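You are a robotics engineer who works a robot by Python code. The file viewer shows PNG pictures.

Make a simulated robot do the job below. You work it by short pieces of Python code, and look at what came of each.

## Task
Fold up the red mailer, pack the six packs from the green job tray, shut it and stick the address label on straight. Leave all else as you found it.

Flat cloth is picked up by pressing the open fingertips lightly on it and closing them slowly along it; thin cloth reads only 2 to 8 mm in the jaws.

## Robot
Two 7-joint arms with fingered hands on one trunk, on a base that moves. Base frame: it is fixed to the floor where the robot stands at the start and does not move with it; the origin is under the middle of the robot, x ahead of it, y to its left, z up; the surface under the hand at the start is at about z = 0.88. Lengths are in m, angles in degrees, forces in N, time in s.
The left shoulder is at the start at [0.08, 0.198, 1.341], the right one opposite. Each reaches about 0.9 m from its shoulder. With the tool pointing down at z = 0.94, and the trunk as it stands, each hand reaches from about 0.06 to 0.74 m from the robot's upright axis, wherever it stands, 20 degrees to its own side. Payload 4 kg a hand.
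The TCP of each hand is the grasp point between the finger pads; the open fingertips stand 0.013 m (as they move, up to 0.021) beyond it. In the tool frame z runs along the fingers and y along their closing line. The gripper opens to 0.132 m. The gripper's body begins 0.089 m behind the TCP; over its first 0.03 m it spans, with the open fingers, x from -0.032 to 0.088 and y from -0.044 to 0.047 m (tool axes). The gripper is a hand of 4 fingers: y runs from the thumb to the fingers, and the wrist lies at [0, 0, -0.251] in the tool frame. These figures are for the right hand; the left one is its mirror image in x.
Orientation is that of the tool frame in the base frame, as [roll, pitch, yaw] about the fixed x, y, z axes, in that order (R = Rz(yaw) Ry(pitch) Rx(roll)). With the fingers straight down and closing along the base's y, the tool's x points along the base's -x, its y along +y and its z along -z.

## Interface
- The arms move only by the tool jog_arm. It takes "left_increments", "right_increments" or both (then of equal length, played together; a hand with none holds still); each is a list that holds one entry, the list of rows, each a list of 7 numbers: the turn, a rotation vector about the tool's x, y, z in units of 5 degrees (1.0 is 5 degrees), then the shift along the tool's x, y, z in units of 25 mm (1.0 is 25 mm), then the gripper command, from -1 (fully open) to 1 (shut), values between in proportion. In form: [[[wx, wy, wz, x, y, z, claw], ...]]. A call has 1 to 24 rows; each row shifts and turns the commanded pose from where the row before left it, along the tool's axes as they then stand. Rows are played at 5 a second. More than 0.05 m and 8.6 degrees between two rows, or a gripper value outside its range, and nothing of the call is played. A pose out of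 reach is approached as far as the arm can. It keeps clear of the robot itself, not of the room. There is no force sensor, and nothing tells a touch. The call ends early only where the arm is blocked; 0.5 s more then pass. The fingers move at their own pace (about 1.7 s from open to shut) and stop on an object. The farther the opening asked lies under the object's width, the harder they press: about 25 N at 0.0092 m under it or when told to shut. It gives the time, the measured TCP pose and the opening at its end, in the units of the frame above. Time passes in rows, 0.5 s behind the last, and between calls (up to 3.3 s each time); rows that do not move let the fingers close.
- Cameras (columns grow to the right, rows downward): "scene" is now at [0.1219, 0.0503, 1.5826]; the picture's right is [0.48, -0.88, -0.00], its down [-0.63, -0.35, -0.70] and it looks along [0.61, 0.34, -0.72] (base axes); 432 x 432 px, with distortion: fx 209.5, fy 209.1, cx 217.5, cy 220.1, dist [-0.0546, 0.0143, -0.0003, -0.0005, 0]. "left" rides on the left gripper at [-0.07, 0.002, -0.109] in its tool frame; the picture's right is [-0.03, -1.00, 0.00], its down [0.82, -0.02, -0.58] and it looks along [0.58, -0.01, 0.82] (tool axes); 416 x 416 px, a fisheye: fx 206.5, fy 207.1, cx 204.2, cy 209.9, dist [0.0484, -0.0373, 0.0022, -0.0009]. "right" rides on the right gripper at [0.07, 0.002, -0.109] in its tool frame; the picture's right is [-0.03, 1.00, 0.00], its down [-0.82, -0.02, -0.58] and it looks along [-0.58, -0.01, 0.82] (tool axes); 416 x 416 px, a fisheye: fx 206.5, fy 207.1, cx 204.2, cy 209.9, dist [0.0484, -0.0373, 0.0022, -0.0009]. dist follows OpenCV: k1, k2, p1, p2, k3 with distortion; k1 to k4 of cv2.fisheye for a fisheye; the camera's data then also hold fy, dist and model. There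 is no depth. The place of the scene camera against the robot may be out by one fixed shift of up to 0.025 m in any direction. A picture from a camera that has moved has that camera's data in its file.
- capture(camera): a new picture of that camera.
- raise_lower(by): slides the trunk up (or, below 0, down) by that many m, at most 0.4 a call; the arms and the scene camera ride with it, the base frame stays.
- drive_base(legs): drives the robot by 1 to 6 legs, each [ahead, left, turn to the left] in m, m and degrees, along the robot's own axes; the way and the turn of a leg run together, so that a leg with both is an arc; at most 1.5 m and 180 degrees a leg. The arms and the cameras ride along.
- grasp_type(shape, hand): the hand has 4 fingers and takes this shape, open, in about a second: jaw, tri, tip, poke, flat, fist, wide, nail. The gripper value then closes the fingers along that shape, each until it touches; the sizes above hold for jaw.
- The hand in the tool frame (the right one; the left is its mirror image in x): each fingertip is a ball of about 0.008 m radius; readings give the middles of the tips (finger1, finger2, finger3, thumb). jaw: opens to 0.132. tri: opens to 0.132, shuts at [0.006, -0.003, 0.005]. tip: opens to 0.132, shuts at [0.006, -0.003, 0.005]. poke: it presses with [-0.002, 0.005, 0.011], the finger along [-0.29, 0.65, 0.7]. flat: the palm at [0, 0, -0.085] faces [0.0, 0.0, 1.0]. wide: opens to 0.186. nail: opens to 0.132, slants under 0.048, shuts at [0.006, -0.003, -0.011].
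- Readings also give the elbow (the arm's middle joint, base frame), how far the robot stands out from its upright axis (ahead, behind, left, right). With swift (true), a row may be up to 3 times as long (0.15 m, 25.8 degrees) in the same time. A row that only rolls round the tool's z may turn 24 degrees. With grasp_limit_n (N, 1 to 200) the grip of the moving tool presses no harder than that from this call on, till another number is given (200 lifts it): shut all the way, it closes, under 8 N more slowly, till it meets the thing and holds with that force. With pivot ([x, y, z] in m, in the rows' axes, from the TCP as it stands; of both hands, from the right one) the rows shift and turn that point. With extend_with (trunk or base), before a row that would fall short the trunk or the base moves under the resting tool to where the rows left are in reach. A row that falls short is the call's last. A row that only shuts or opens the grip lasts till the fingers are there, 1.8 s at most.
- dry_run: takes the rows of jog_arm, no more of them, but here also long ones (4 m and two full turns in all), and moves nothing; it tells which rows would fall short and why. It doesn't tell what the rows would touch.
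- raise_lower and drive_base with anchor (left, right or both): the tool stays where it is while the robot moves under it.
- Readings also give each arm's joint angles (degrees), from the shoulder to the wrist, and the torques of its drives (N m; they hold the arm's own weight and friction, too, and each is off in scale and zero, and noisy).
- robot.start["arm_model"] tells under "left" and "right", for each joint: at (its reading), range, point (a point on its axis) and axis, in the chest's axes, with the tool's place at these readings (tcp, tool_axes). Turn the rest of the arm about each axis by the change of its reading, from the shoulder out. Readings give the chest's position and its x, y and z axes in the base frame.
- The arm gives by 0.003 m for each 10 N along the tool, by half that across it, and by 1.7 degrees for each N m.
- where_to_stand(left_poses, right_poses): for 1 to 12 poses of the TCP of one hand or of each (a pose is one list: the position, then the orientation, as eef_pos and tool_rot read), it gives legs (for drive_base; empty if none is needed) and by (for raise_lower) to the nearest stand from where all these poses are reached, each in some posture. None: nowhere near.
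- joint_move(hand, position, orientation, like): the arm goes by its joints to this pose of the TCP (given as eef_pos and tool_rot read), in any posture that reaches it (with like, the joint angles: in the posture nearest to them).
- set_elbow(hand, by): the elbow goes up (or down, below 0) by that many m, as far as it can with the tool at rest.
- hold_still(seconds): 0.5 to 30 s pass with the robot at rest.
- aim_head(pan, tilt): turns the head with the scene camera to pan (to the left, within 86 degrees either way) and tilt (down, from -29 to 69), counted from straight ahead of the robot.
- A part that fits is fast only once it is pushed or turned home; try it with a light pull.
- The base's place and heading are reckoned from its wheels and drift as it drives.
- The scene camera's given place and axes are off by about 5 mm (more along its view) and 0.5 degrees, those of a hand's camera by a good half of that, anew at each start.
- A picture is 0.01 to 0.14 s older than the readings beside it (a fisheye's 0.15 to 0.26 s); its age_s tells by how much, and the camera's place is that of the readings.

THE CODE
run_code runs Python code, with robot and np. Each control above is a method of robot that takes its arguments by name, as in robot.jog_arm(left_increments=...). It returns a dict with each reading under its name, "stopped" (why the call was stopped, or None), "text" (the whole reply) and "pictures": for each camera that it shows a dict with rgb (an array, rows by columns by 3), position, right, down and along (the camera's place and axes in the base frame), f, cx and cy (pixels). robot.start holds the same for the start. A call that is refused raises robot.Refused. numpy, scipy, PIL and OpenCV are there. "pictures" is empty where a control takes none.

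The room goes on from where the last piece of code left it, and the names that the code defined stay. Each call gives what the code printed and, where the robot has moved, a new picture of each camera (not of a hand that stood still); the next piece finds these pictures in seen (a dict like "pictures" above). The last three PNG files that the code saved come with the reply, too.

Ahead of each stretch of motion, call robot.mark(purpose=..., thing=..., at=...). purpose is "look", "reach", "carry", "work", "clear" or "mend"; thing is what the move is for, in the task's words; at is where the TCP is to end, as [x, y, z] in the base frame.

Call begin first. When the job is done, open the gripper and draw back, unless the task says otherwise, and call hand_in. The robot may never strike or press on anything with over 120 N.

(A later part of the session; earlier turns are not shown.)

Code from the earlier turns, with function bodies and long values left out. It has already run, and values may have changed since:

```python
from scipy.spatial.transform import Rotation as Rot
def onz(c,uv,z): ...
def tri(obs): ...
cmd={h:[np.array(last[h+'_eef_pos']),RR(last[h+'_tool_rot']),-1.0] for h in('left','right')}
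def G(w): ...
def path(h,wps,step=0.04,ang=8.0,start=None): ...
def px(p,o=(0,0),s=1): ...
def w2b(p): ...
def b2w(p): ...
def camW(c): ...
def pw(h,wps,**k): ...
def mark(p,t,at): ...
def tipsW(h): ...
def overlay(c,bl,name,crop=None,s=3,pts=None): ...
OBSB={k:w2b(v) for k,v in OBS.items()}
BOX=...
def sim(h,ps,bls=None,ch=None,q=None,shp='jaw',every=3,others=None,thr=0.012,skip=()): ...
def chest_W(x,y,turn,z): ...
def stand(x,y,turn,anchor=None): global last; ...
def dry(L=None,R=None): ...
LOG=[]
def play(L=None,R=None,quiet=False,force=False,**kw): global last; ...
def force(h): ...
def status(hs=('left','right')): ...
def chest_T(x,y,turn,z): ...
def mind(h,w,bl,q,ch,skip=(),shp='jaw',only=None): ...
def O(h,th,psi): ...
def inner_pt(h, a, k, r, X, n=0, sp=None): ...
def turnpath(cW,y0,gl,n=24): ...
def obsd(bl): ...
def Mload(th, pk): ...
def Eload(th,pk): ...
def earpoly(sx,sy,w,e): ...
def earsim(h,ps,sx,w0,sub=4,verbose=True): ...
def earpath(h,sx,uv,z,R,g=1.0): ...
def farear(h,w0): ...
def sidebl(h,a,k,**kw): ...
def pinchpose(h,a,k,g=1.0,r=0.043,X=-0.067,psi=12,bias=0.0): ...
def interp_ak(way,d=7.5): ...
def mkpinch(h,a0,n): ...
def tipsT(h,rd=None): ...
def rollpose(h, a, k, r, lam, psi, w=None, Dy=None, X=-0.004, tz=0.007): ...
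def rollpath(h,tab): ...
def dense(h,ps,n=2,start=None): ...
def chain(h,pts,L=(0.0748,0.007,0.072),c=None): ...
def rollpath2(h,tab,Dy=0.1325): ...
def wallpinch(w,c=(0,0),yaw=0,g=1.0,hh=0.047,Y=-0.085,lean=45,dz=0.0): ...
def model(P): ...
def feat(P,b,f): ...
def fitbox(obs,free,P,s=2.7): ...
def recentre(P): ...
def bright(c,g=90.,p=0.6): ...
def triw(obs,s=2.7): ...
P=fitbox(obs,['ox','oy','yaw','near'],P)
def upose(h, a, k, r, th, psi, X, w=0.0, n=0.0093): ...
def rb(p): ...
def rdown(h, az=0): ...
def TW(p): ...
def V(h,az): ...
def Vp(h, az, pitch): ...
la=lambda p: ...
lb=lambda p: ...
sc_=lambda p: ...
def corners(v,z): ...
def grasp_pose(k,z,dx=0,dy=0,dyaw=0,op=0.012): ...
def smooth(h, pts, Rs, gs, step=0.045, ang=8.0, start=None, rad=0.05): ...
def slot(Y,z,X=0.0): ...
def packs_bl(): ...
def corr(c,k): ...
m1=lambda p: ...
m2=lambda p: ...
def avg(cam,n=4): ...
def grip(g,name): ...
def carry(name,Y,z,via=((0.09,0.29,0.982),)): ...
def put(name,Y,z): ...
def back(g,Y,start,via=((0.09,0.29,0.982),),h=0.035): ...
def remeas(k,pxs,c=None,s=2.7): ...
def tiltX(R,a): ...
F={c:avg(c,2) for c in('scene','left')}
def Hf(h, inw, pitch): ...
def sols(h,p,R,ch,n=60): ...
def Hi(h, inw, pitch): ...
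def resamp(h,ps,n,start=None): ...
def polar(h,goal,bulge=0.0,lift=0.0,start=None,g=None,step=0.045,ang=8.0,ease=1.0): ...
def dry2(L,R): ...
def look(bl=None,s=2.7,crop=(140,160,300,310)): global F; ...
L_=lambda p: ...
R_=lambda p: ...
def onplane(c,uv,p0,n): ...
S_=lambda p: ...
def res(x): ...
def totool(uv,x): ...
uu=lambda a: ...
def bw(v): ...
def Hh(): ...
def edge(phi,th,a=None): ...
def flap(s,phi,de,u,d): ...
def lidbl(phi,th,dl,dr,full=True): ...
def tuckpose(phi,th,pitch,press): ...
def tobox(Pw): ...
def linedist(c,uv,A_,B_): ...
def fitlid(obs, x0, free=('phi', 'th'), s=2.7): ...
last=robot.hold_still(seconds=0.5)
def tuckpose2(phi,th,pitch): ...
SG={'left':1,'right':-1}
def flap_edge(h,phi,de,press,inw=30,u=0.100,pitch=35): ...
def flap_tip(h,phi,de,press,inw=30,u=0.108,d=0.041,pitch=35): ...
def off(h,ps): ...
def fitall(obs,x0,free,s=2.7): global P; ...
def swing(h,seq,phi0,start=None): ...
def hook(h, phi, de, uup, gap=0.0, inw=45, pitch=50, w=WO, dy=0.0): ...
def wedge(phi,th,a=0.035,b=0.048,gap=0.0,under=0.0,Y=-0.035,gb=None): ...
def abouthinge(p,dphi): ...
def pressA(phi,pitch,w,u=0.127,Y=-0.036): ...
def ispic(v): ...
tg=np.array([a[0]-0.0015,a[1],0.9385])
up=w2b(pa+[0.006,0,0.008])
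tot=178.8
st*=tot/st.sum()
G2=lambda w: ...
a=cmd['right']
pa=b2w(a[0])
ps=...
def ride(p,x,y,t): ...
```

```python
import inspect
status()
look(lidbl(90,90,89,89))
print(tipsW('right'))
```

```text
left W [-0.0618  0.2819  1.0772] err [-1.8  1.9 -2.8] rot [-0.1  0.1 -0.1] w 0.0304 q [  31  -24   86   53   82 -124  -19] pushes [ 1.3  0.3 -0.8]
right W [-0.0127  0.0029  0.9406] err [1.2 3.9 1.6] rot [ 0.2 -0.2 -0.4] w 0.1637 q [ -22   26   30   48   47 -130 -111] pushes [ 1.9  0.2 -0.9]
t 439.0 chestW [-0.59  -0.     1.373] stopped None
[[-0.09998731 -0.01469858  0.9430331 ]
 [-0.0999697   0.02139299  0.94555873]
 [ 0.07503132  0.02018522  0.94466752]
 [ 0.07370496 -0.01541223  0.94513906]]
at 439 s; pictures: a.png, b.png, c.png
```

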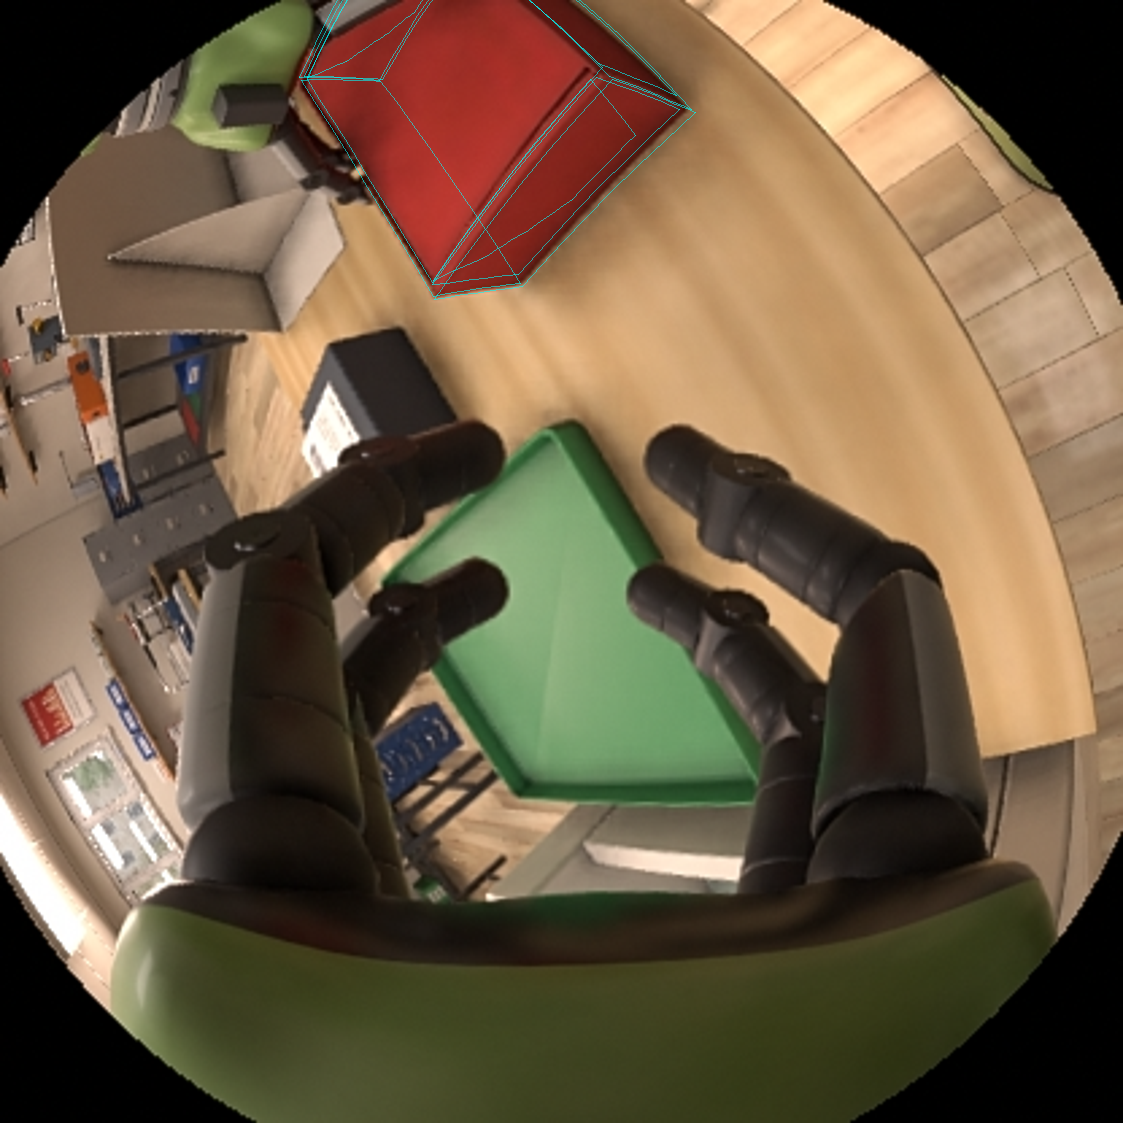

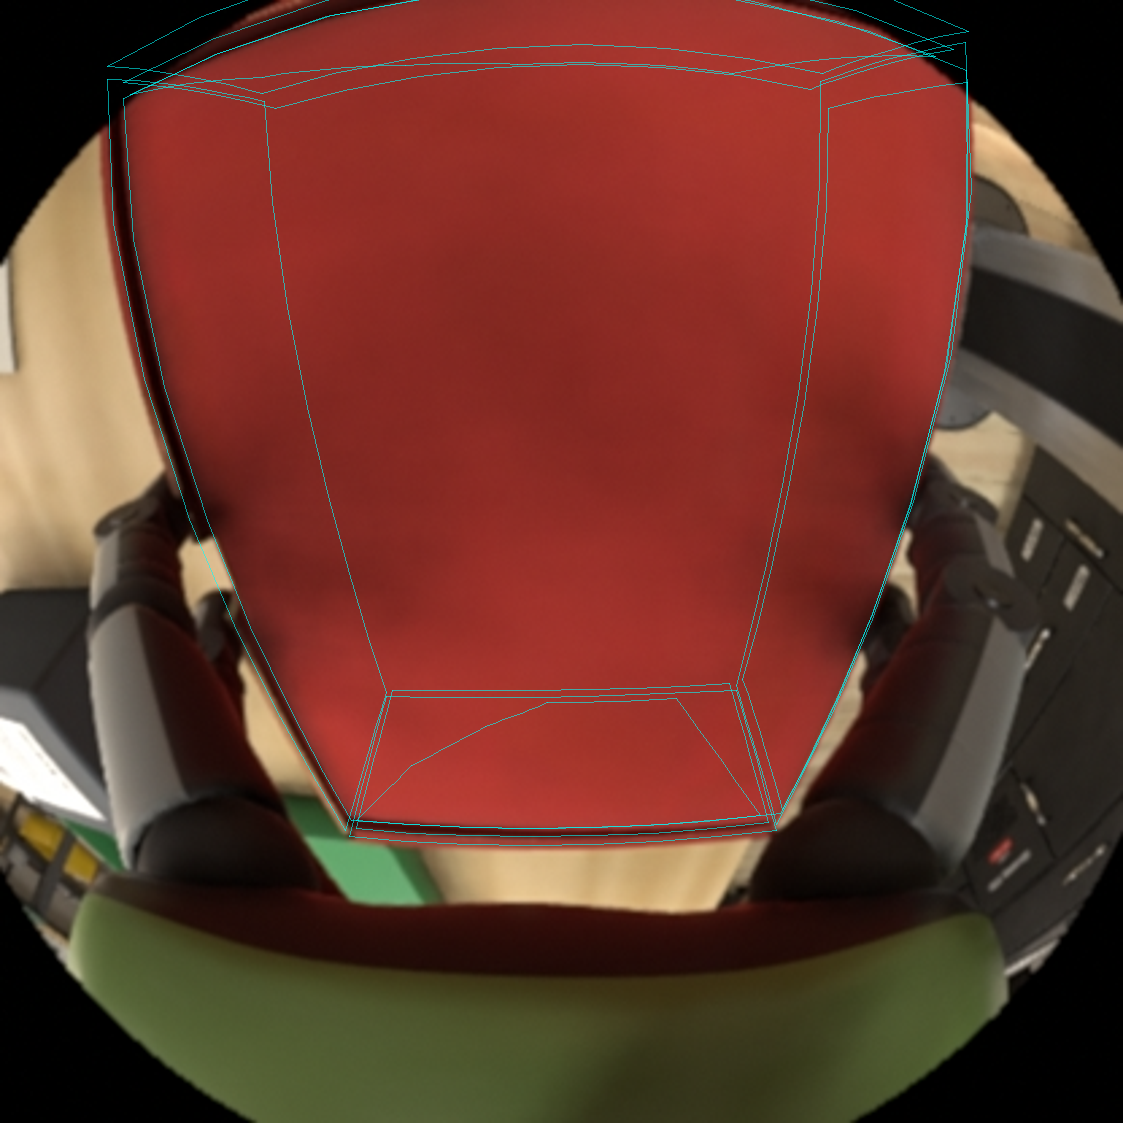

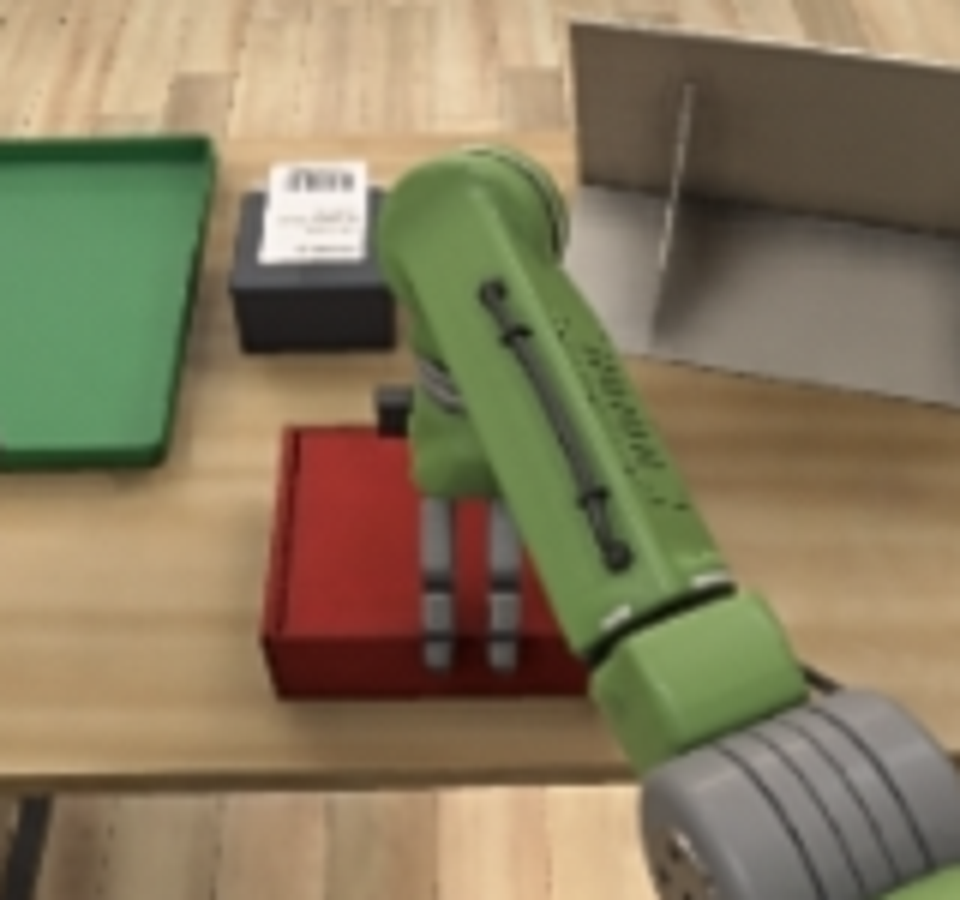

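```python
p0=b2w(cmd['right'][0]); R0=cmd['right'][1]
print(np.degrees((R0.inv()*Hf('right',0,90)).magnitude()))
bl=lidbl(90,90,89,89)
for tgt,pit in [((-0.19,-0.11,1.04),90),((-0.19,-0.11,1.05),75),((-0.17,-0.13,1.05),70),((-0.19,-0.15,1.05),65),((-0.2,-0.11,1.06),65)]:
    st=[cmd['right'][0],R0,-1.0]
    ps=[st]+smooth('right',[p0+[0,0,0.055],tgt],[R0,Hf('right',0,pit)],[-1,None],start=st,rad=0.02)
    print(tgt,pit,len(ps),dry(None,ps),'ride',np.round(ride(tgt,-0.275,0.12,-20),3))
    sim('right',ps,None,every=100)
```

```text
0.19999999999996107
(-0.19, -0.11, 1.04) 90 7 True ride [ 0.064 -0.12   1.04 ]
r 0 [-0.014 -0.001  0.939] [ -22   26   30   48   47 -129 -112]   
r 6 [-0.19 -0.11  1.04] [ -15  -40   95   64   74 -164  -90]   
(-0.19, -0.11, 1.05) 75 7 True ride [ 0.064 -0.12   1.05 ]
r 0 [-0.014 -0.001  0.939] [ -22   26   30   48   47 -129 -112]   
r 6 [-0.19 -0.11  1.05] [ -19  -38   72   97   63 -158  -95]   
(-0.17, -0.13, 1.05) 70 7 True ride [ 0.076 -0.145  1.05 ]
r 0 [-0.014 -0.001  0.939] [ -22   26   30   48   47 -129 -112]   
r 6 [-0.17 -0.13  1.05] [ -15  -34   62  104   57 -151 -106]   
(-0.19, -0.15, 1.05) 65 8 True ride [ 0.05  -0.157  1.05 ]
r 0 [-0.014 -0.001  0.939] [ -22   26   30   48   47 -129 -112]   
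r 7 [-0.19 -0.15  1.05] [ -13  -37   54  118   50 -142 -115]   
(-0.2, -0.11, 1.06) 65 8 True ride [ 0.054 -0.116  1.06 ]
r 0 [-0.014 -0.001  0.939] [ -22   26   30   48   47 -129 -112]   
r 7 [-0.2  -0.11  1.06] [ -23  -39   58  116   48 -146 -104]
at 439 s; pictures: scene
```

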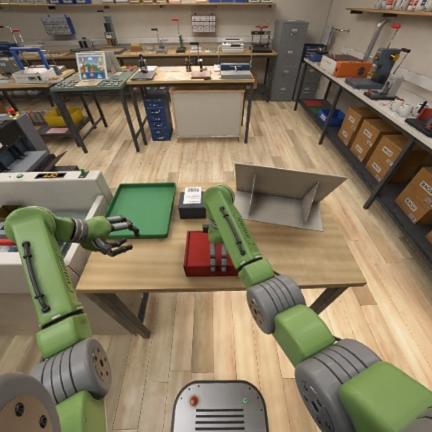

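```python
tgt=(-0.2,-0.11,1.06)
st=[cmd['right'][0],R0,-1.0]
ps=[st]+smooth('right',[p0+[0,0,0.06],tgt],[R0,Hf('right',0,68)],[-1,G2(0.02)],start=st,rad=0.02)
for w in ps: print(np.round(b2w(w[0]),3),round(w[2],2))
mark('clear','red mailer',tgt)
play(None,ps,grasp_limit_n=200)
look(bl)
print([ (k,v) for k,v in last.items() if 'stand' in k or 'out' in k])
```

```text
[-0.014 -0.001  0.939] -1.0
[-0.014 -0.001  0.979] -1
[-0.035 -0.013  1.006] 0.78
[-0.068 -0.033  1.017] 0.78
[-0.101 -0.052  1.027] 0.78
[-0.134 -0.071  1.038] 0.78
[-0.167 -0.091  1.049] 0.78
[-0.2  -0.11  1.06] 0.78
right W [-0.2033 -0.1051  1.0602] err [-3.3  4.9  0.2] rot [-0.3  0.  -0.1] w 0.0378 q [ -24  -40   63  111   51 -149 -101] pushes [ 1.9 -0.  -1.4]
t 442.9 chestW [-0.593 -0.001  1.379] stopped None
[("right joints allow a turn about the tool's z of", [280.0, -80.0]), ('stands out', [0.576, 0.275, 0.454, 0.315])]
at 443 s; pictures: scene, right, a.png, b.png, c.png
```

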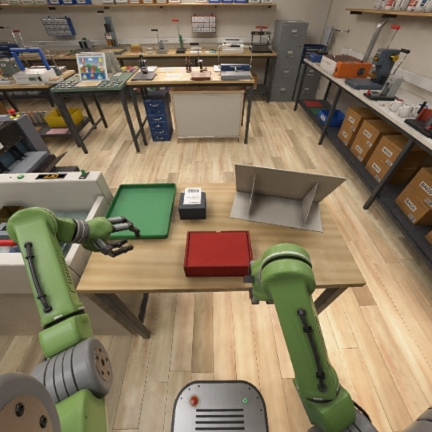

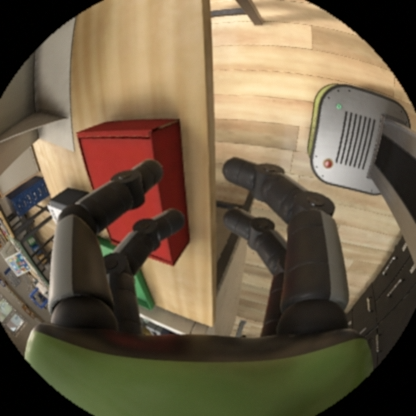

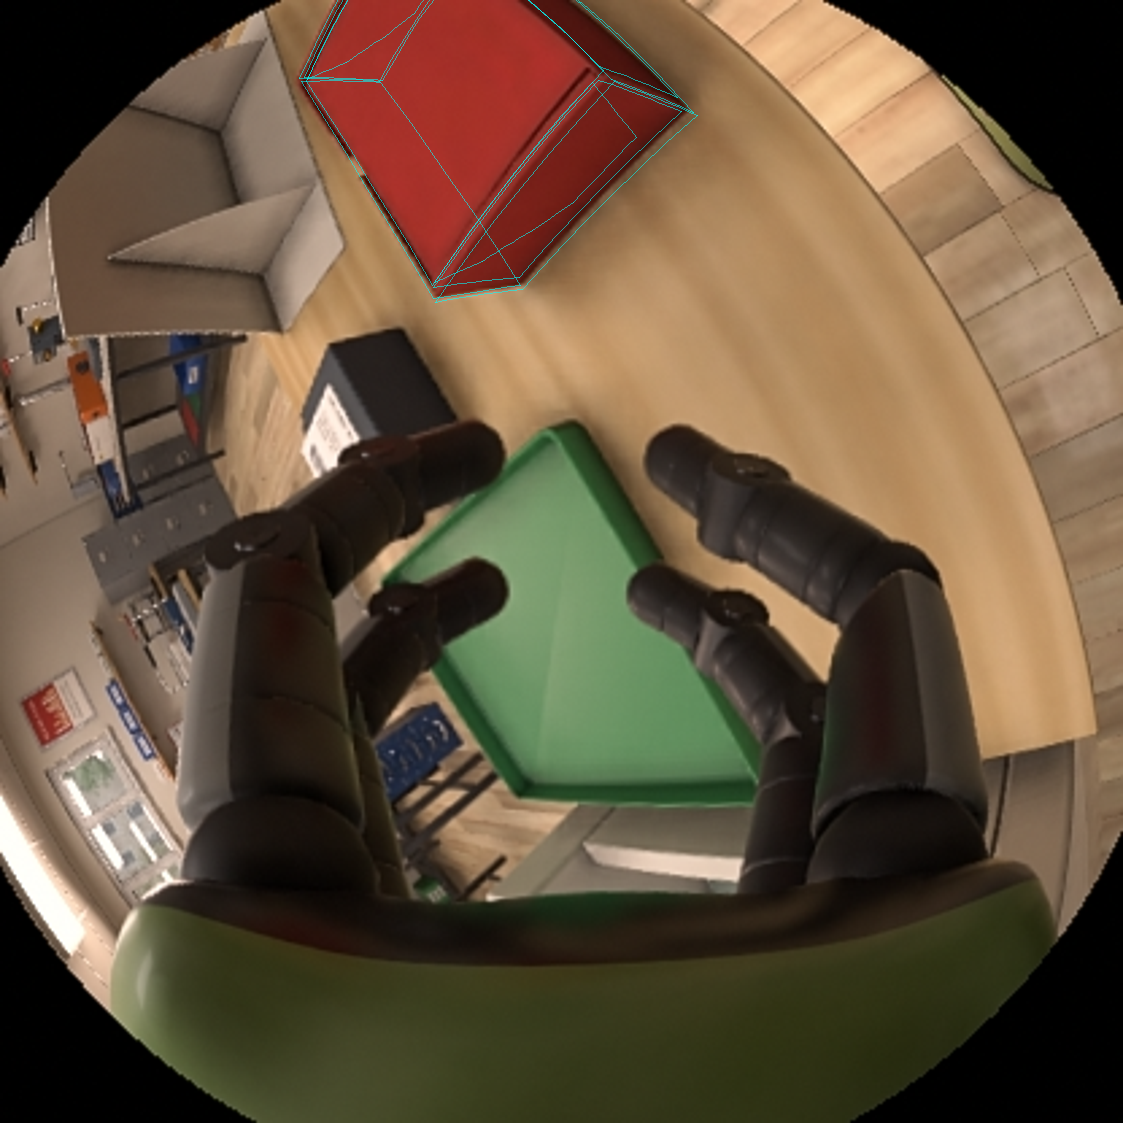

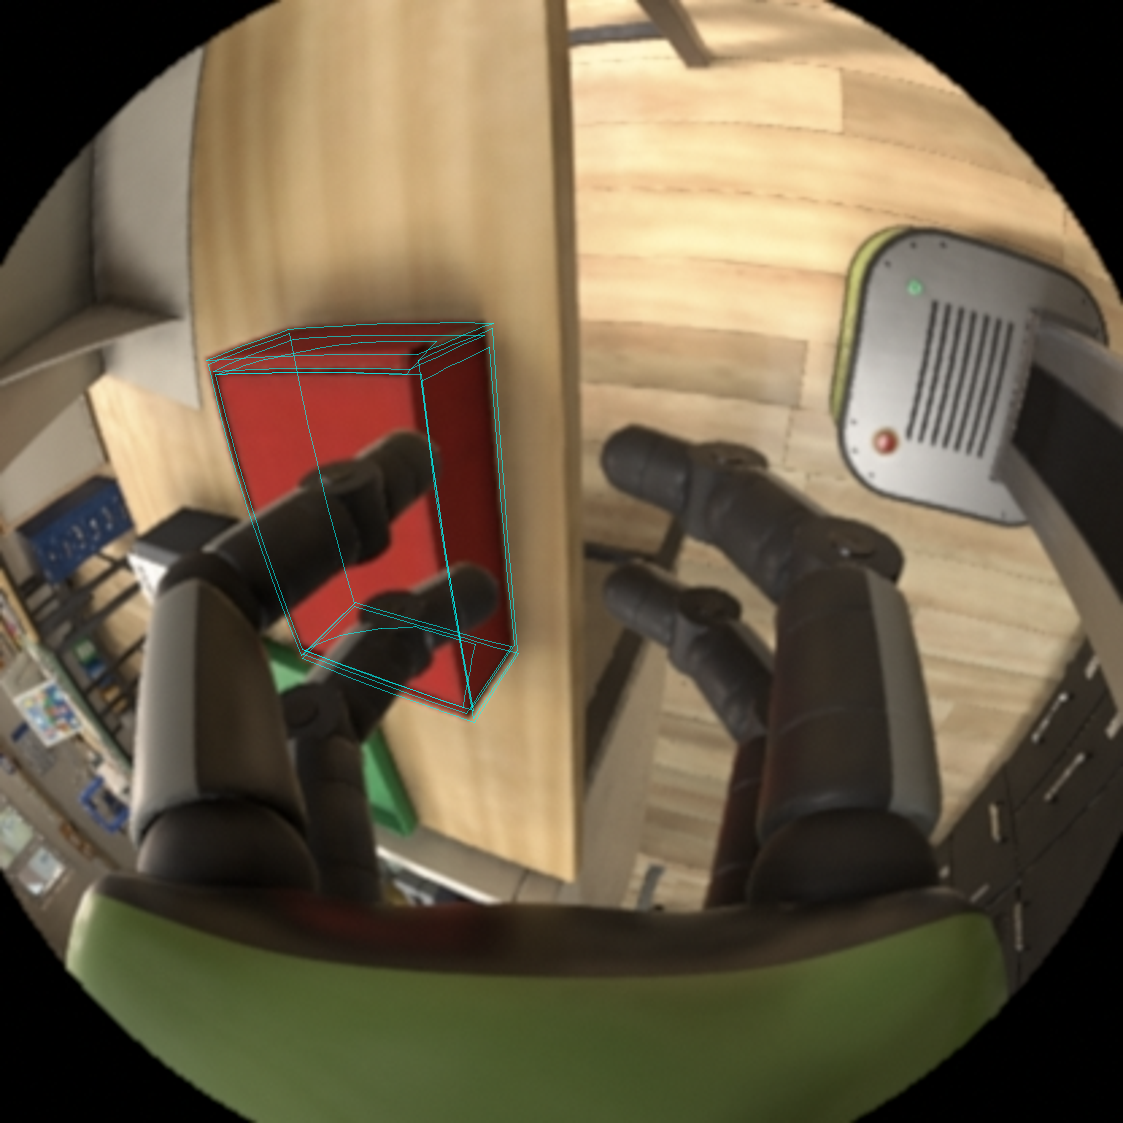

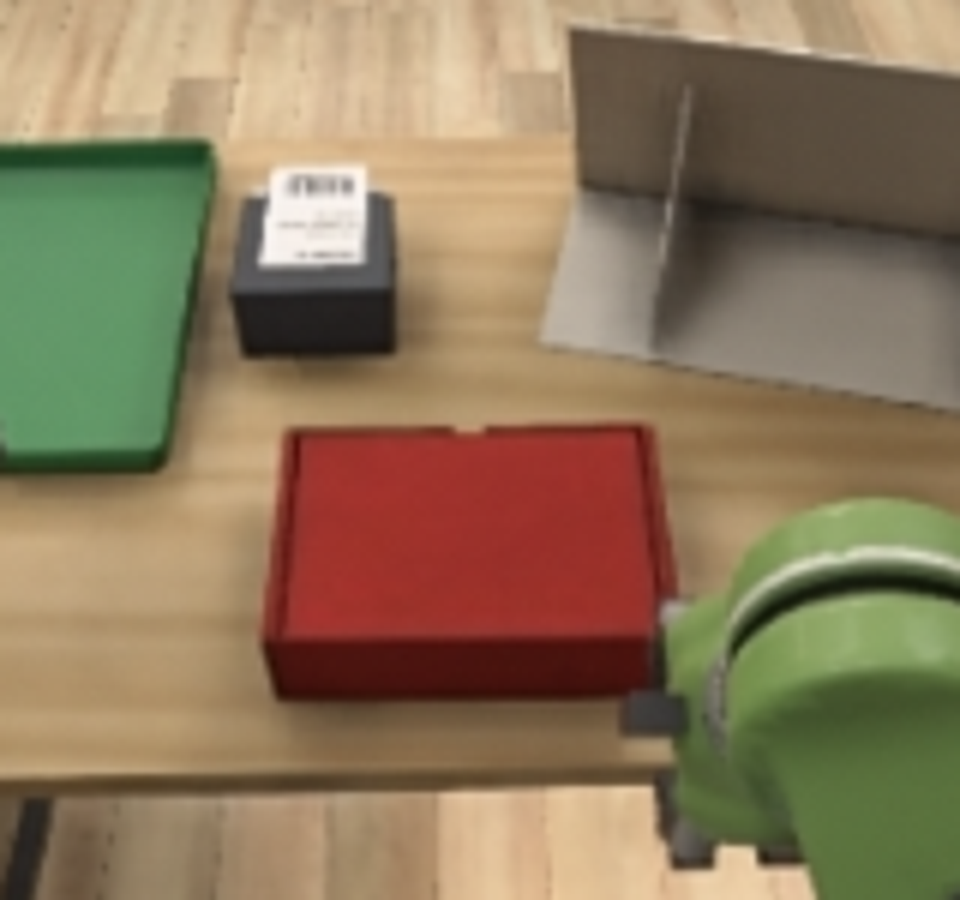

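```python
cs=[]
for l in LOG:
    if 'chest position' in l:
        c=np.round(b2w(l['chest position']),2)
        if not cs or np.abs(c-cs[-1][0]).max()>0.03: cs.append((c,l['time']))
for c in cs: print(c)
print(BOX.keys(),OBSB.keys())
print(last['text'])
```

```text
(array([-0.55, -0.11,  1.34]), 85.9)
(array([-0.55, -0.11,  1.31]), 101.6)
(array([-0.52, -0.1 ,  1.31]), 104.0)
(array([-0.52, -0.1 ,  1.4 ]), 117.7)
(array([-0.63, -0.05,  1.4 ]), 126.8)
(array([-0.63, -0.05,  1.34]), 136.8)
(array([-0.72, -0.04,  1.33]), 151.0)
(array([-0.63, -0.05,  1.33]), 223.2)
(array([-0.27,  0.14,  1.38]), 315.4)
(array([-0.54,  0.  ,  1.37]), 394.3)
(array([-0.59, -0.  ,  1.38]), 407.6)
dict_keys(['table', 'disp', 'tray']) dict_keys(['card', 'rib1', 'rib2'])
time: 442.9
left_eef_pos: [1.0066, 0.1857, 1.0773]
left_tool_rot: [140.0, 0.1, -120.9]
left_gripper_width: 0.0304
left_shape: jaw
left_fingertips: [[-0.0181, 0.0235, 0.005], [0.018, 0.0229, 0.0052], [0.0181, -0.0233, 0.0051], [-0.0186, -0.0235, 0.0063]]
left_joint angles: [30.4, -23.3, 83.8, 54.8, 82.4, -124.3, -18.5]
left_joint torques: [0.17, 8.07, 12.34, 5.46, 0.72, 0.6, -0.11]
left_elbow: [1.3585, 0.3032, 1.1758]
right_eef_pos: [1.0588, 0.5947, 1.0602]
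right_tool_rot: [-158.0, -0.3, 102.8]
right_gripper_width: 0.0378
right_shape: wide
right_fingertips: [[0.0182, 0.0206, 0.0048], [-0.0186, 0.0232, 0.0047], [-0.0179, -0.0207, 0.0044], [0.0181, -0.0333, 0.0051]]
right_joint angles: [-23.8, -40.3, 62.8, 111.1, 51.0, -148.6, -100.8]
right_joint torques: [0.25, 2.75, 10.01, 4.91, -0.14, -0.04, -0.2]
right_elbow: [1.3483, 0.7622, 1.1077]
right joints allow a turn about the tool's z of: [280.0, -80.0]
trunk travel left (down, up): [-0.786, 0.054]
robot x, y, heading: [1.4625, 0.5782, -167.1]
stands out: [0.576, 0.275, 0.454, 0.315]
chest position: [1.4616, 0.5805, 1.3789]
chest axes: [[-0.9746, -0.224, -0.0009], [0.224, -0.9746, -0.0004], [-0.0008, -0.0006, 1.0]]
head pan, tilt: [0.0, 47.9]
at 443 s; pictures: none, as the robot has not moved
```

```python
def pinchpose(X,Y,Z,R):
    # TCP such that the near pair (tool x=-0.018, z=0.005) lies at X,Y,Z
    return w2b([X,Y,Z])-R.apply([-0.018,0,0.005])
for (sx,sy,st_) in [(-0.275,0.12,-20),(-0.275,0.14,-15),(-0.28,0.10,-25),(-0.275,0.15,-25)]:
  for cz in (1.379,1.33):
    ch=chest_W(sx,sy,st_,cz)
    Rg=Hi('left',90,12); pg=pinchpose(0.338,0.11,0.954,Rg)
    a=ride(b2w(cmd['left'][0]),sx,sy,st_); Ra=Rot.from_euler('z',st_,degrees=True)*cmd['left'][1]
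    ps=smooth('left',[b2w(pg)+[0,0.075,0.016],b2w(pg)],[Rg,Rg],[None,None],start=[w2b(a),Ra,G(0.03)],rad=0.03)
    print(sx,sy,st_,cz,np.round(a,3))
    sim('left',ps,None,ch,every=100)
```

```text
-0.275 0.12 -20 1.379 [0.322 0.202 1.08 ]
l 0 [0.327 0.2   1.063] [  33  -19   78   51   88 -122  -26]   
l 5 [0.353 0.186 0.98 ] [  37   23   33   17  117 -127  -66]   tip-disp 8
l 6 [0.356 0.155 0.964] [  34   28   25   16  116 -122  -72]   dist-disp 8 | mid-tray 9
l 7 [0.356 0.115 0.955] [  30   26   25   18  114 -116  -74]   mid-disp 7
-0.275 0.12 -20 1.33 [0.322 0.202 1.08 ]
l 0 [0.327 0.2   1.063] [  33  -18   85   48   92 -128  -19]   
l 5 [0.353 0.186 0.98 ] [  37   16   45   20  121 -131  -55]   tip-disp 8
l 6 [0.356 0.155 0.964] [  34   19   40   20  119 -126  -60]   dist-disp 8 | mid-tray 9
l 7 [0.356 0.115 0.955] [  30   17   39   22  117 -119  -63]   mid-disp 7
-0.275 0.14 -15 1.379 [0.312 0.274 1.08 ]
l 0 [0.319 0.261 1.063] [  31  -18   78   51   87 -121  -26]   
l 5 [0.353 0.192 0.979] [  29   26   30   17  114 -121  -68]   tip-disp 10
l 6 [0.356 0.158 0.964] [  26   32   20   15  114 -117  -75]   dist-disp 8 | mid-tray 9
l 7 [0.356 0.115 0.955] [  21   31   19   17  112 -110  -77]   mid-disp 7
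-0.275 0.14 -15 1.33 [0.312 0.274 1.08 ]
l 0 [0.319 0.261 1.063] [  31  -18   85   48   92 -127  -19]   
l 5 [0.353 0.192 0.979] [  29   18   43   20  118 -125  -58]   tip-disp 10
l 6 [0.356 0.158 0.964] [  26   22   36   19  117 -120  -63]   dist-disp 8 | mid-tray 9
l 7 [0.356 0.115 0.955] [  21   21   35   21  114 -114  -66]   mid-disp 7
-0.28 0.1 -25 1.379 [0.322 0.13  1.08 ]
l 0 [0.328 0.14  1.061] [  35  -19   78   50   89 -122  -28]   
l 4 [0.351 0.18  0.985] [  46   20   38   18  117 -131  -61]   tip-disp 6
l 5 [0.356 0.159 0.964] [  43   29   24   15  117 -128  -70]   dist-disp 8 | mid-tray 8
l 6 [0.356 0.115 0.955] [  38   25   26   18  115 -121  -72]   mid-disp 7
-0.28 0.1 -25 1.33 [0.322 0.13  1.08 ]
l 0 [0.328 0.14  1.061] [  35  -18   85   48   94 -128  -20]   
l 4 [0.351 0.18  0.985] [  46   14   50   20  122 -135  -51]   tip-disp 6
l 5 [0.356 0.159 0.964] [  43   19   40   18  122 -132  -58]   dist-disp 8 | mid-tray 8
l 6 [0.356 0.115 0.955] [  38   16   41   21  119 -125  -61]   mid-disp 7
-0.275 0.15 -25 1.379 [0.327 0.18  1.08 ]
l 0 [0.331 0.181 1.063] [  33  -19   78   52   88 -121  -26]   
l 5 [0.353 0.184 0.979] [  41   17   38   20  117 -126  -64]   tip-disp 7
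l 6 [0.356 0.153 0.963] [  37   20   32   20  116 -121  -70]   dist-disp 7 | mid-tray 10
l 7 [0.356 0.115 0.955] [  33   19   31   21  114 -114  -72]   mid-disp 7
-0.275 0.15 -25 1.33 [0.327 0.18  1.08 ]
l 0 [0.331 0.181 1.063] [  33  -19   85   49   92 -127  -19]   
l 5 [0.353 0.184 0.979] [  41   10   49   23  121 -129  -54]   tip-disp 7
l 6 [0.356 0.153 0.963] [  37   12   45   23  119 -124  -59]   dist-disp 7 | mid-tray 10
l 7 [0.356 0.115 0.955] [  33   11   44   25  116 -117  -62]   mid-disp 7
at 443 s; pictures: none, as the robot has not moved
```

```python
a=ride(b2w(cmd['left'][0]),-0.27,0.15,-23); print(np.round(a,3),np.round(ride(b2w(cmd['right'][0]),-0.27,0.15,-23),3))
mark('reach','address label',a)
stand(-0.27,0.15,-23)
look(bl,crop=(130,170,290,320))
```

```text
[0.33  0.201 1.08 ] [ 0.049 -0.104  1.06 ]
[  0.289   0.212 -23.   ] head pan, tilt: [0.0, 47.9]
left W [0.3271 0.199  1.0765] err [0. 0. 0.] rot [0. 0. 0.] w 0.0304 q [  30  -23   84   55   82 -124  -18] pushes [-1.5  0.9  1.2]
right W [ 0.047  -0.1025  1.059 ] err [0. 0. 0.] rot [0. 0. 0.] w 0.0207 q [ -24  -40   63  111   51 -149 -101] pushes [-1.5  0.2  1.2]
t 446.0 chestW [-0.271  0.146  1.379] stopped None
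at 446 s; pictures: scene, right, left, a.png, b.png, c.png
```

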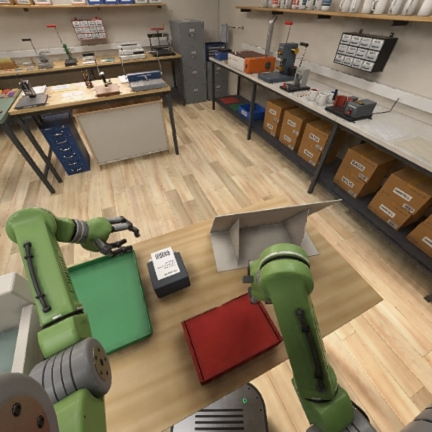

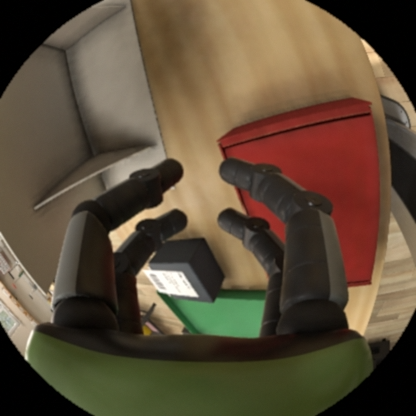

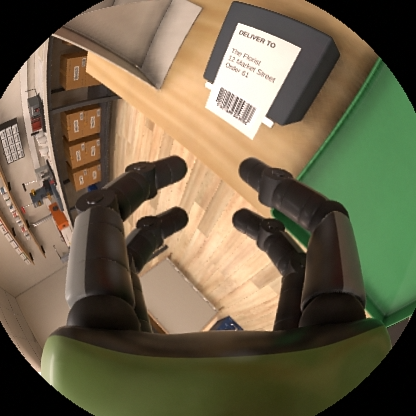

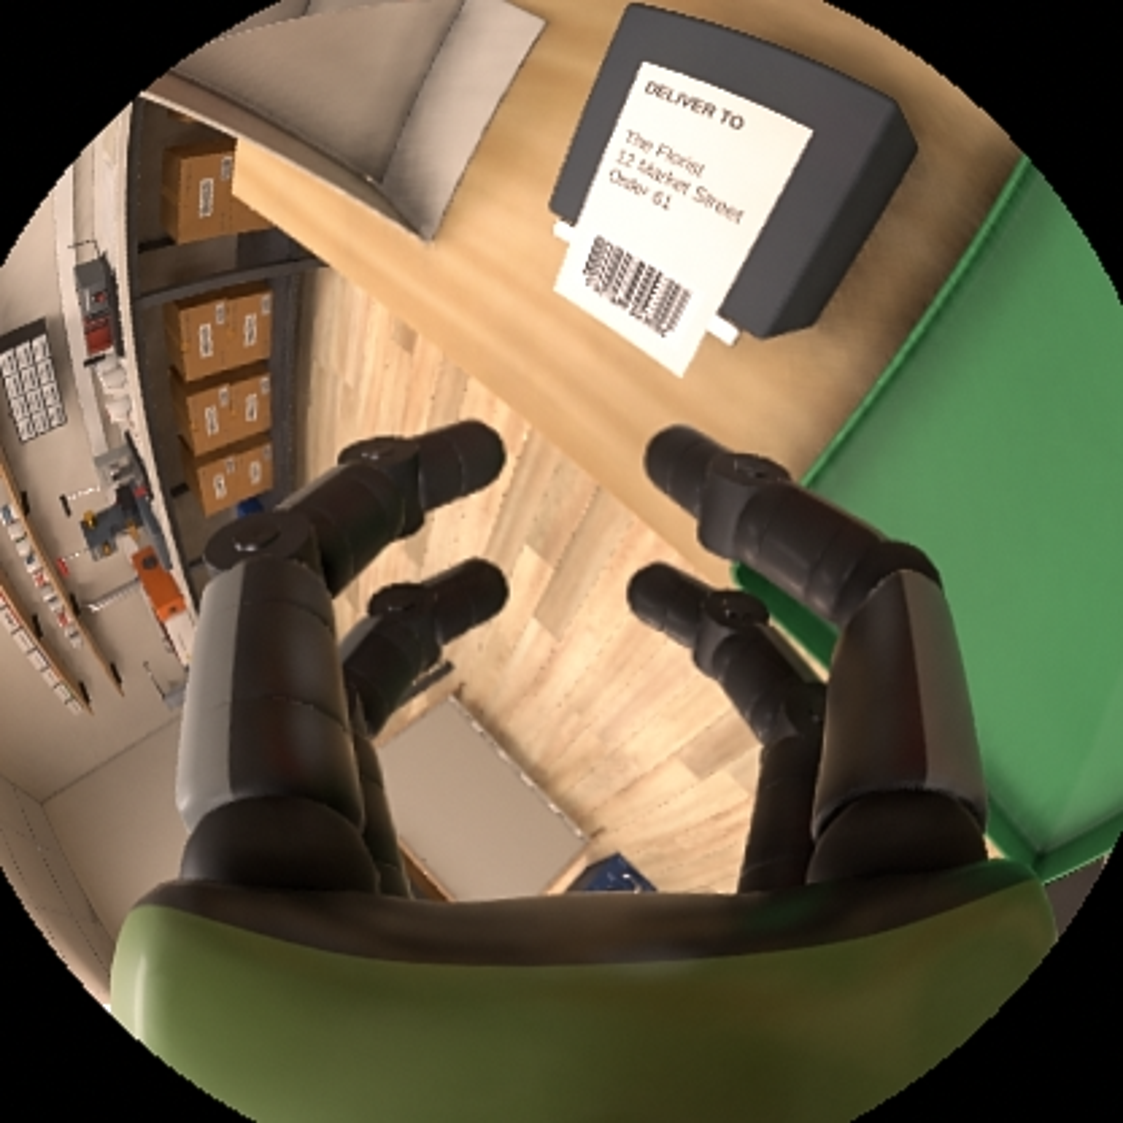

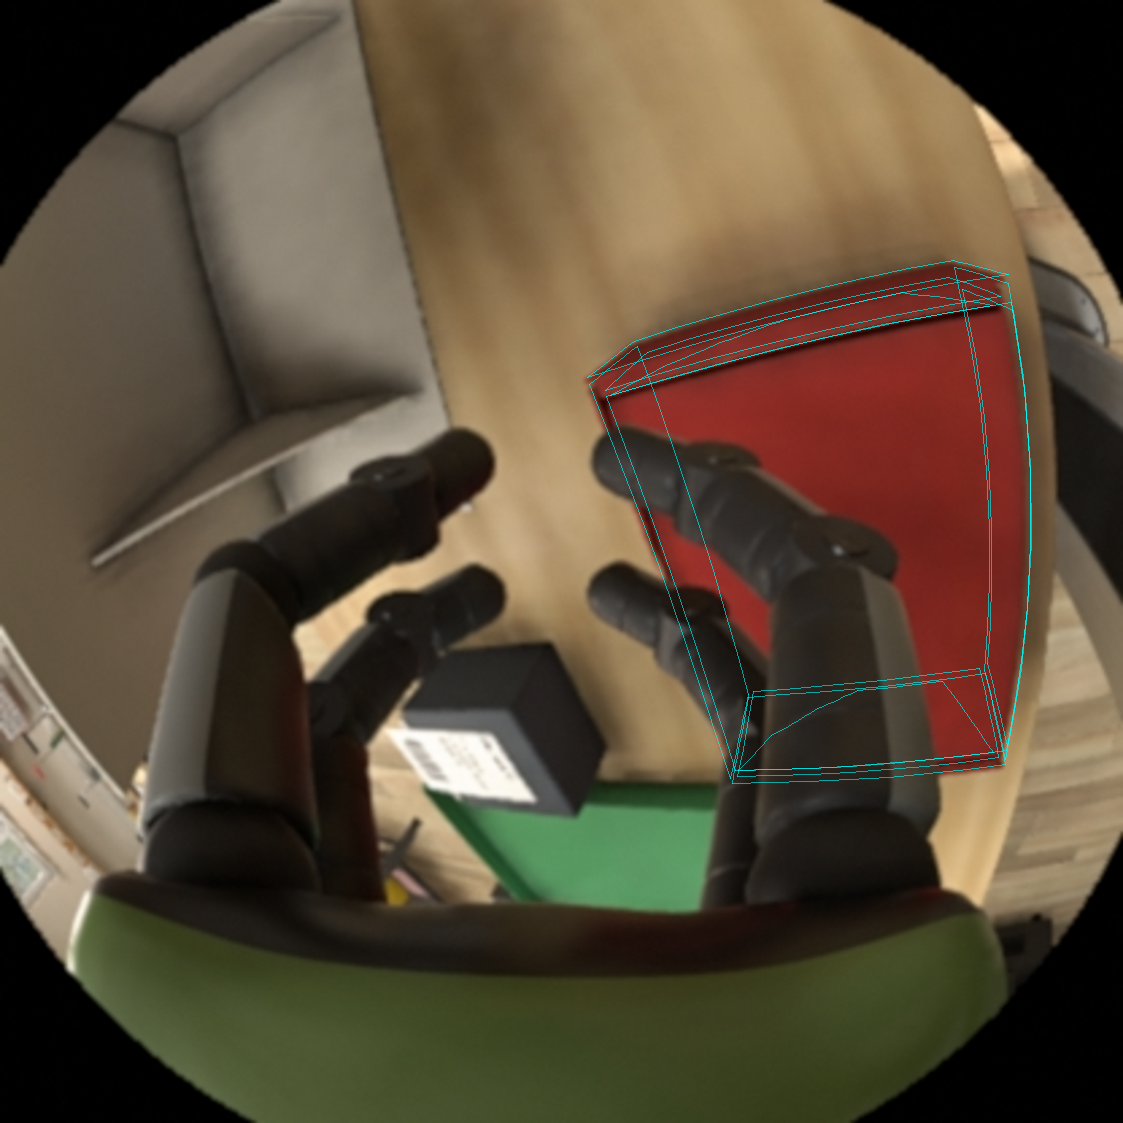

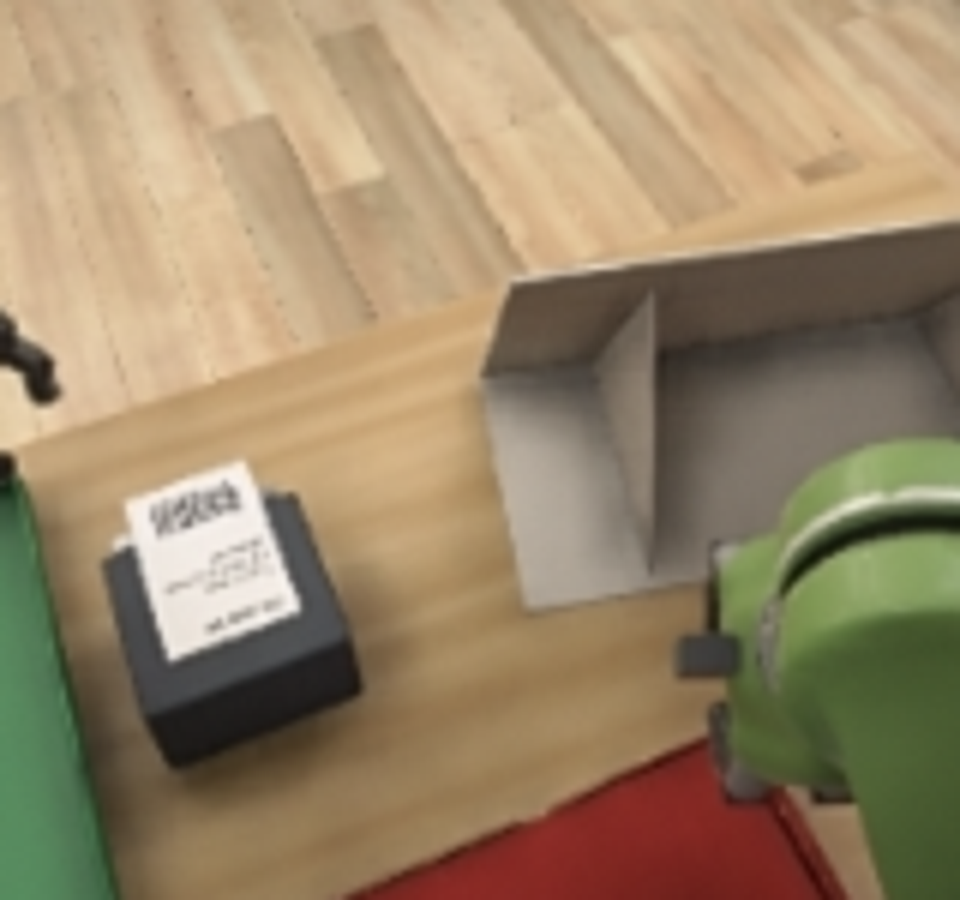

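```python
Flab=dict(F)
overlay(F['left'],None,'a.png',(190,0,350,150),7)
overlay(F['right'],None,'b.png',(135,225,235,315),11)
```

```text
at 446 s; pictures: a.png, b.png
```

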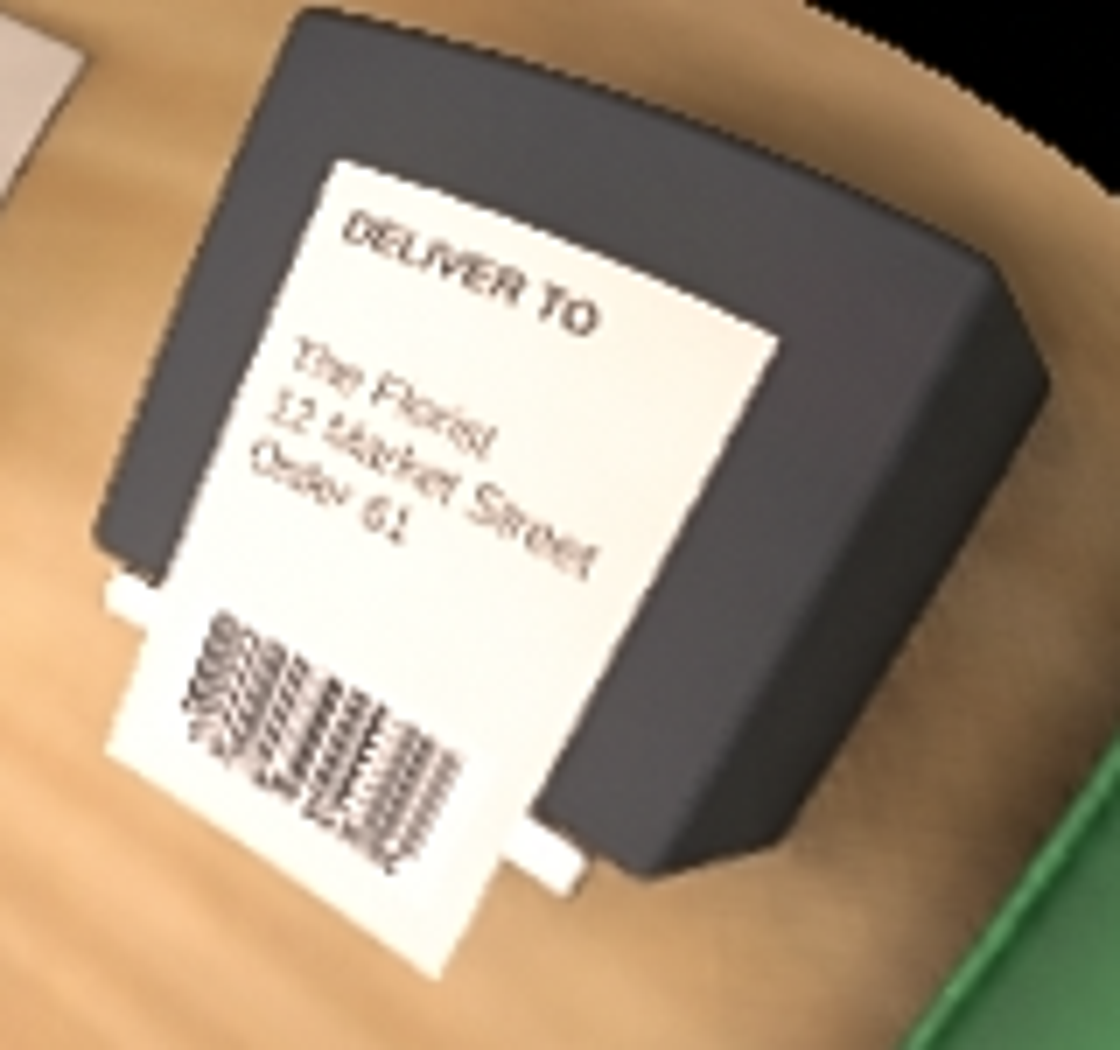

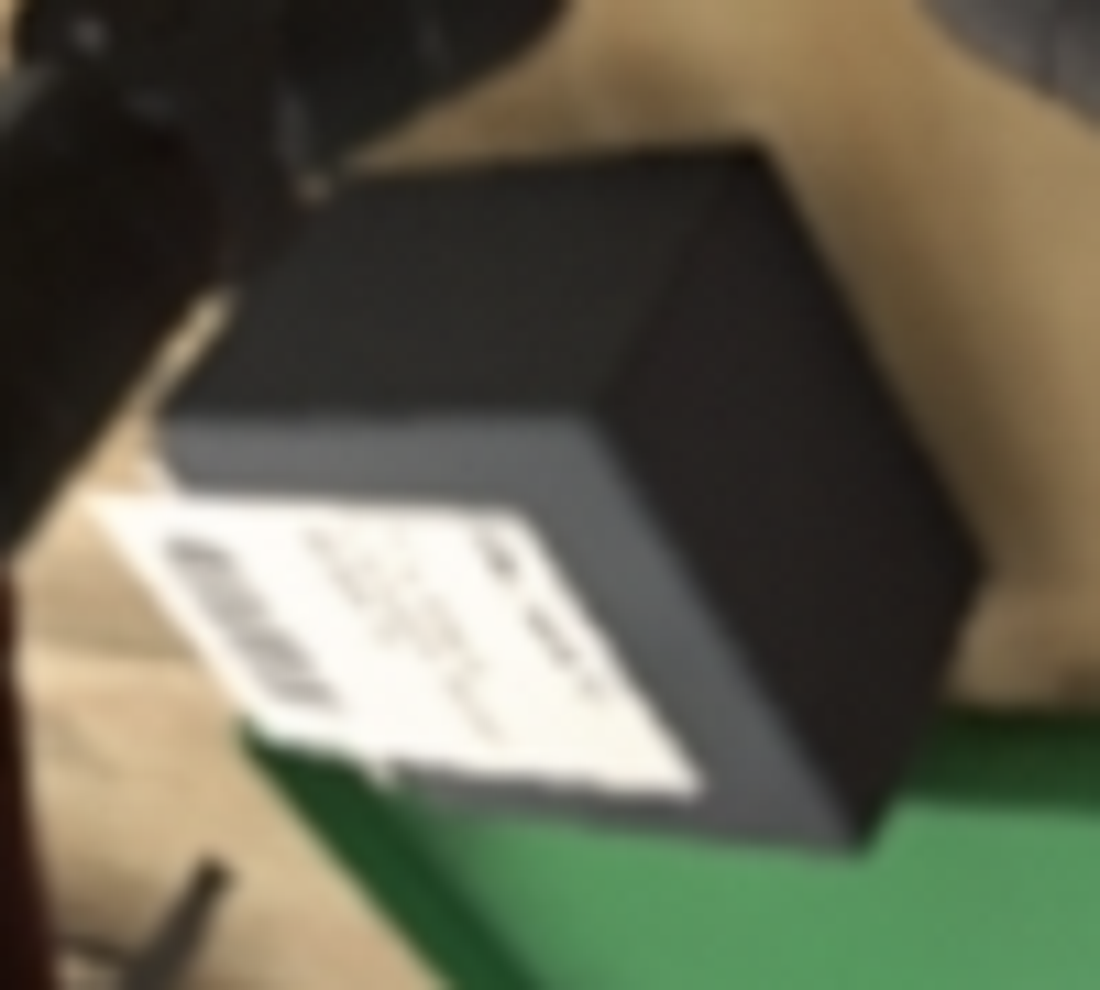

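```python
Lp={'TL':(337,160),'TR':(779,340),'BR':(437,980),'BL':(105,750),'barL':(108,595),'barR':(580,875),'dFR':(645,875),'dFL':(97,535),'dBR':(985,262),'dBL':(303,12)}
Rp={'TL':(520,512),'TR':(705,795),'BR':(262,735),'BL':(80,495),'barL':(150,460),'barR':(385,775),'dFL':(165,425),'dBR':(855,850),'dBL':(585,415)}
cl,cr=camW(F['left']),camW(F['right'])
LC={}
for k in Lp:
    ul=px(Lp[k],(190,0),7)
    s=''
    if k in Rp:
        X,r=tri([(cl,ul),(cr,px(Rp[k],(135,225),11))]); s=str(np.round(X,4))+' '+str(r); LC[k]=X
    print(k,s,'| on .953',np.round(onz(cl,ul,0.953),4))
for z in (0.949,0.953,0.957):
    Q=np.array([onz(cl,px(Lp[k],(190,0),7),z) for k in('TL','TR','BR','BL')])
    print(z,np.round(np.linalg.norm(Q-np.roll(Q,-1,0),axis=1),4),'yaw',np.round([np.degrees(np.arctan2(*(Q[2]-Q[1])[1::-1])),np.degrees(np.arctan2(*(Q[3]-Q[0])[1::-1])),np.degrees(np.arctan2(*(Q[1]-Q[0])[1::-1]))-90,np.degrees(np.arctan2(*(Q[2]-Q[3])[1::-1]))-90],1))
```

```text
TL [0.2237 0.0795 0.9568] [array([-0.3,  0.1]), array([0.2, 0. ])] | on .953 [0.2232 0.077  0.953 ]
TR [0.2212 0.1556 0.9587] [array([-1. ,  0.4]), array([0.5, 0.1])] | on .953 [0.22   0.1541 0.953 ]
BR [0.3358 0.1573 0.956 ] [array([-2.7,  0.9]), array([ 1.4, -0. ])] | on .953 [0.3342 0.1584 0.953 ]
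BL [0.3374 0.0822 0.9563] [array([-1. ,  0.4]), array([ 0.6, -0.1])] | on .953 [0.3377 0.081  0.953 ]
barL [0.3104 0.0713 0.956 ] [array([ 0., -0.]), array([-0., -0.])] | on .953 [0.3116 0.0689 0.953 ]
barR [0.3072 0.1678 0.955 ] [array([-3.,  1.]), array([1.5, 0.1])] | on .953 [0.3049 0.1694 0.953 ]
dFR  | on .953 [0.2985 0.1778 0.953 ]
dFL [0.3019 0.0633 0.9544] [array([ 0.3, -0.1]), array([-0.2,  0. ])] | on .953 [0.3027 0.0617 0.953 ]
dBR [0.1959 0.1727 0.957 ] [array([-2. ,  0.7]), array([1. , 0.4])] | on .953 [0.1933 0.1728 0.953 ]
dBL [0.1996 0.0586 0.9544] [array([-0.7,  0.3]), array([0.5, 0.1])] | on .953 [0.1986 0.0582 0.953 ]
0.949 [0.0787 0.1165 0.079  0.1168] yaw [2.2 2.  2.4 2.6]
0.953 [0.0772 0.1143 0.0775 0.1146] yaw [2.2 2.  2.4 2.6]
0.957 [0.0757 0.1121 0.076  0.1124] yaw [2.2 2.  2.4 2.6]
at 446 s; pictures: none, as the robot has not moved
```

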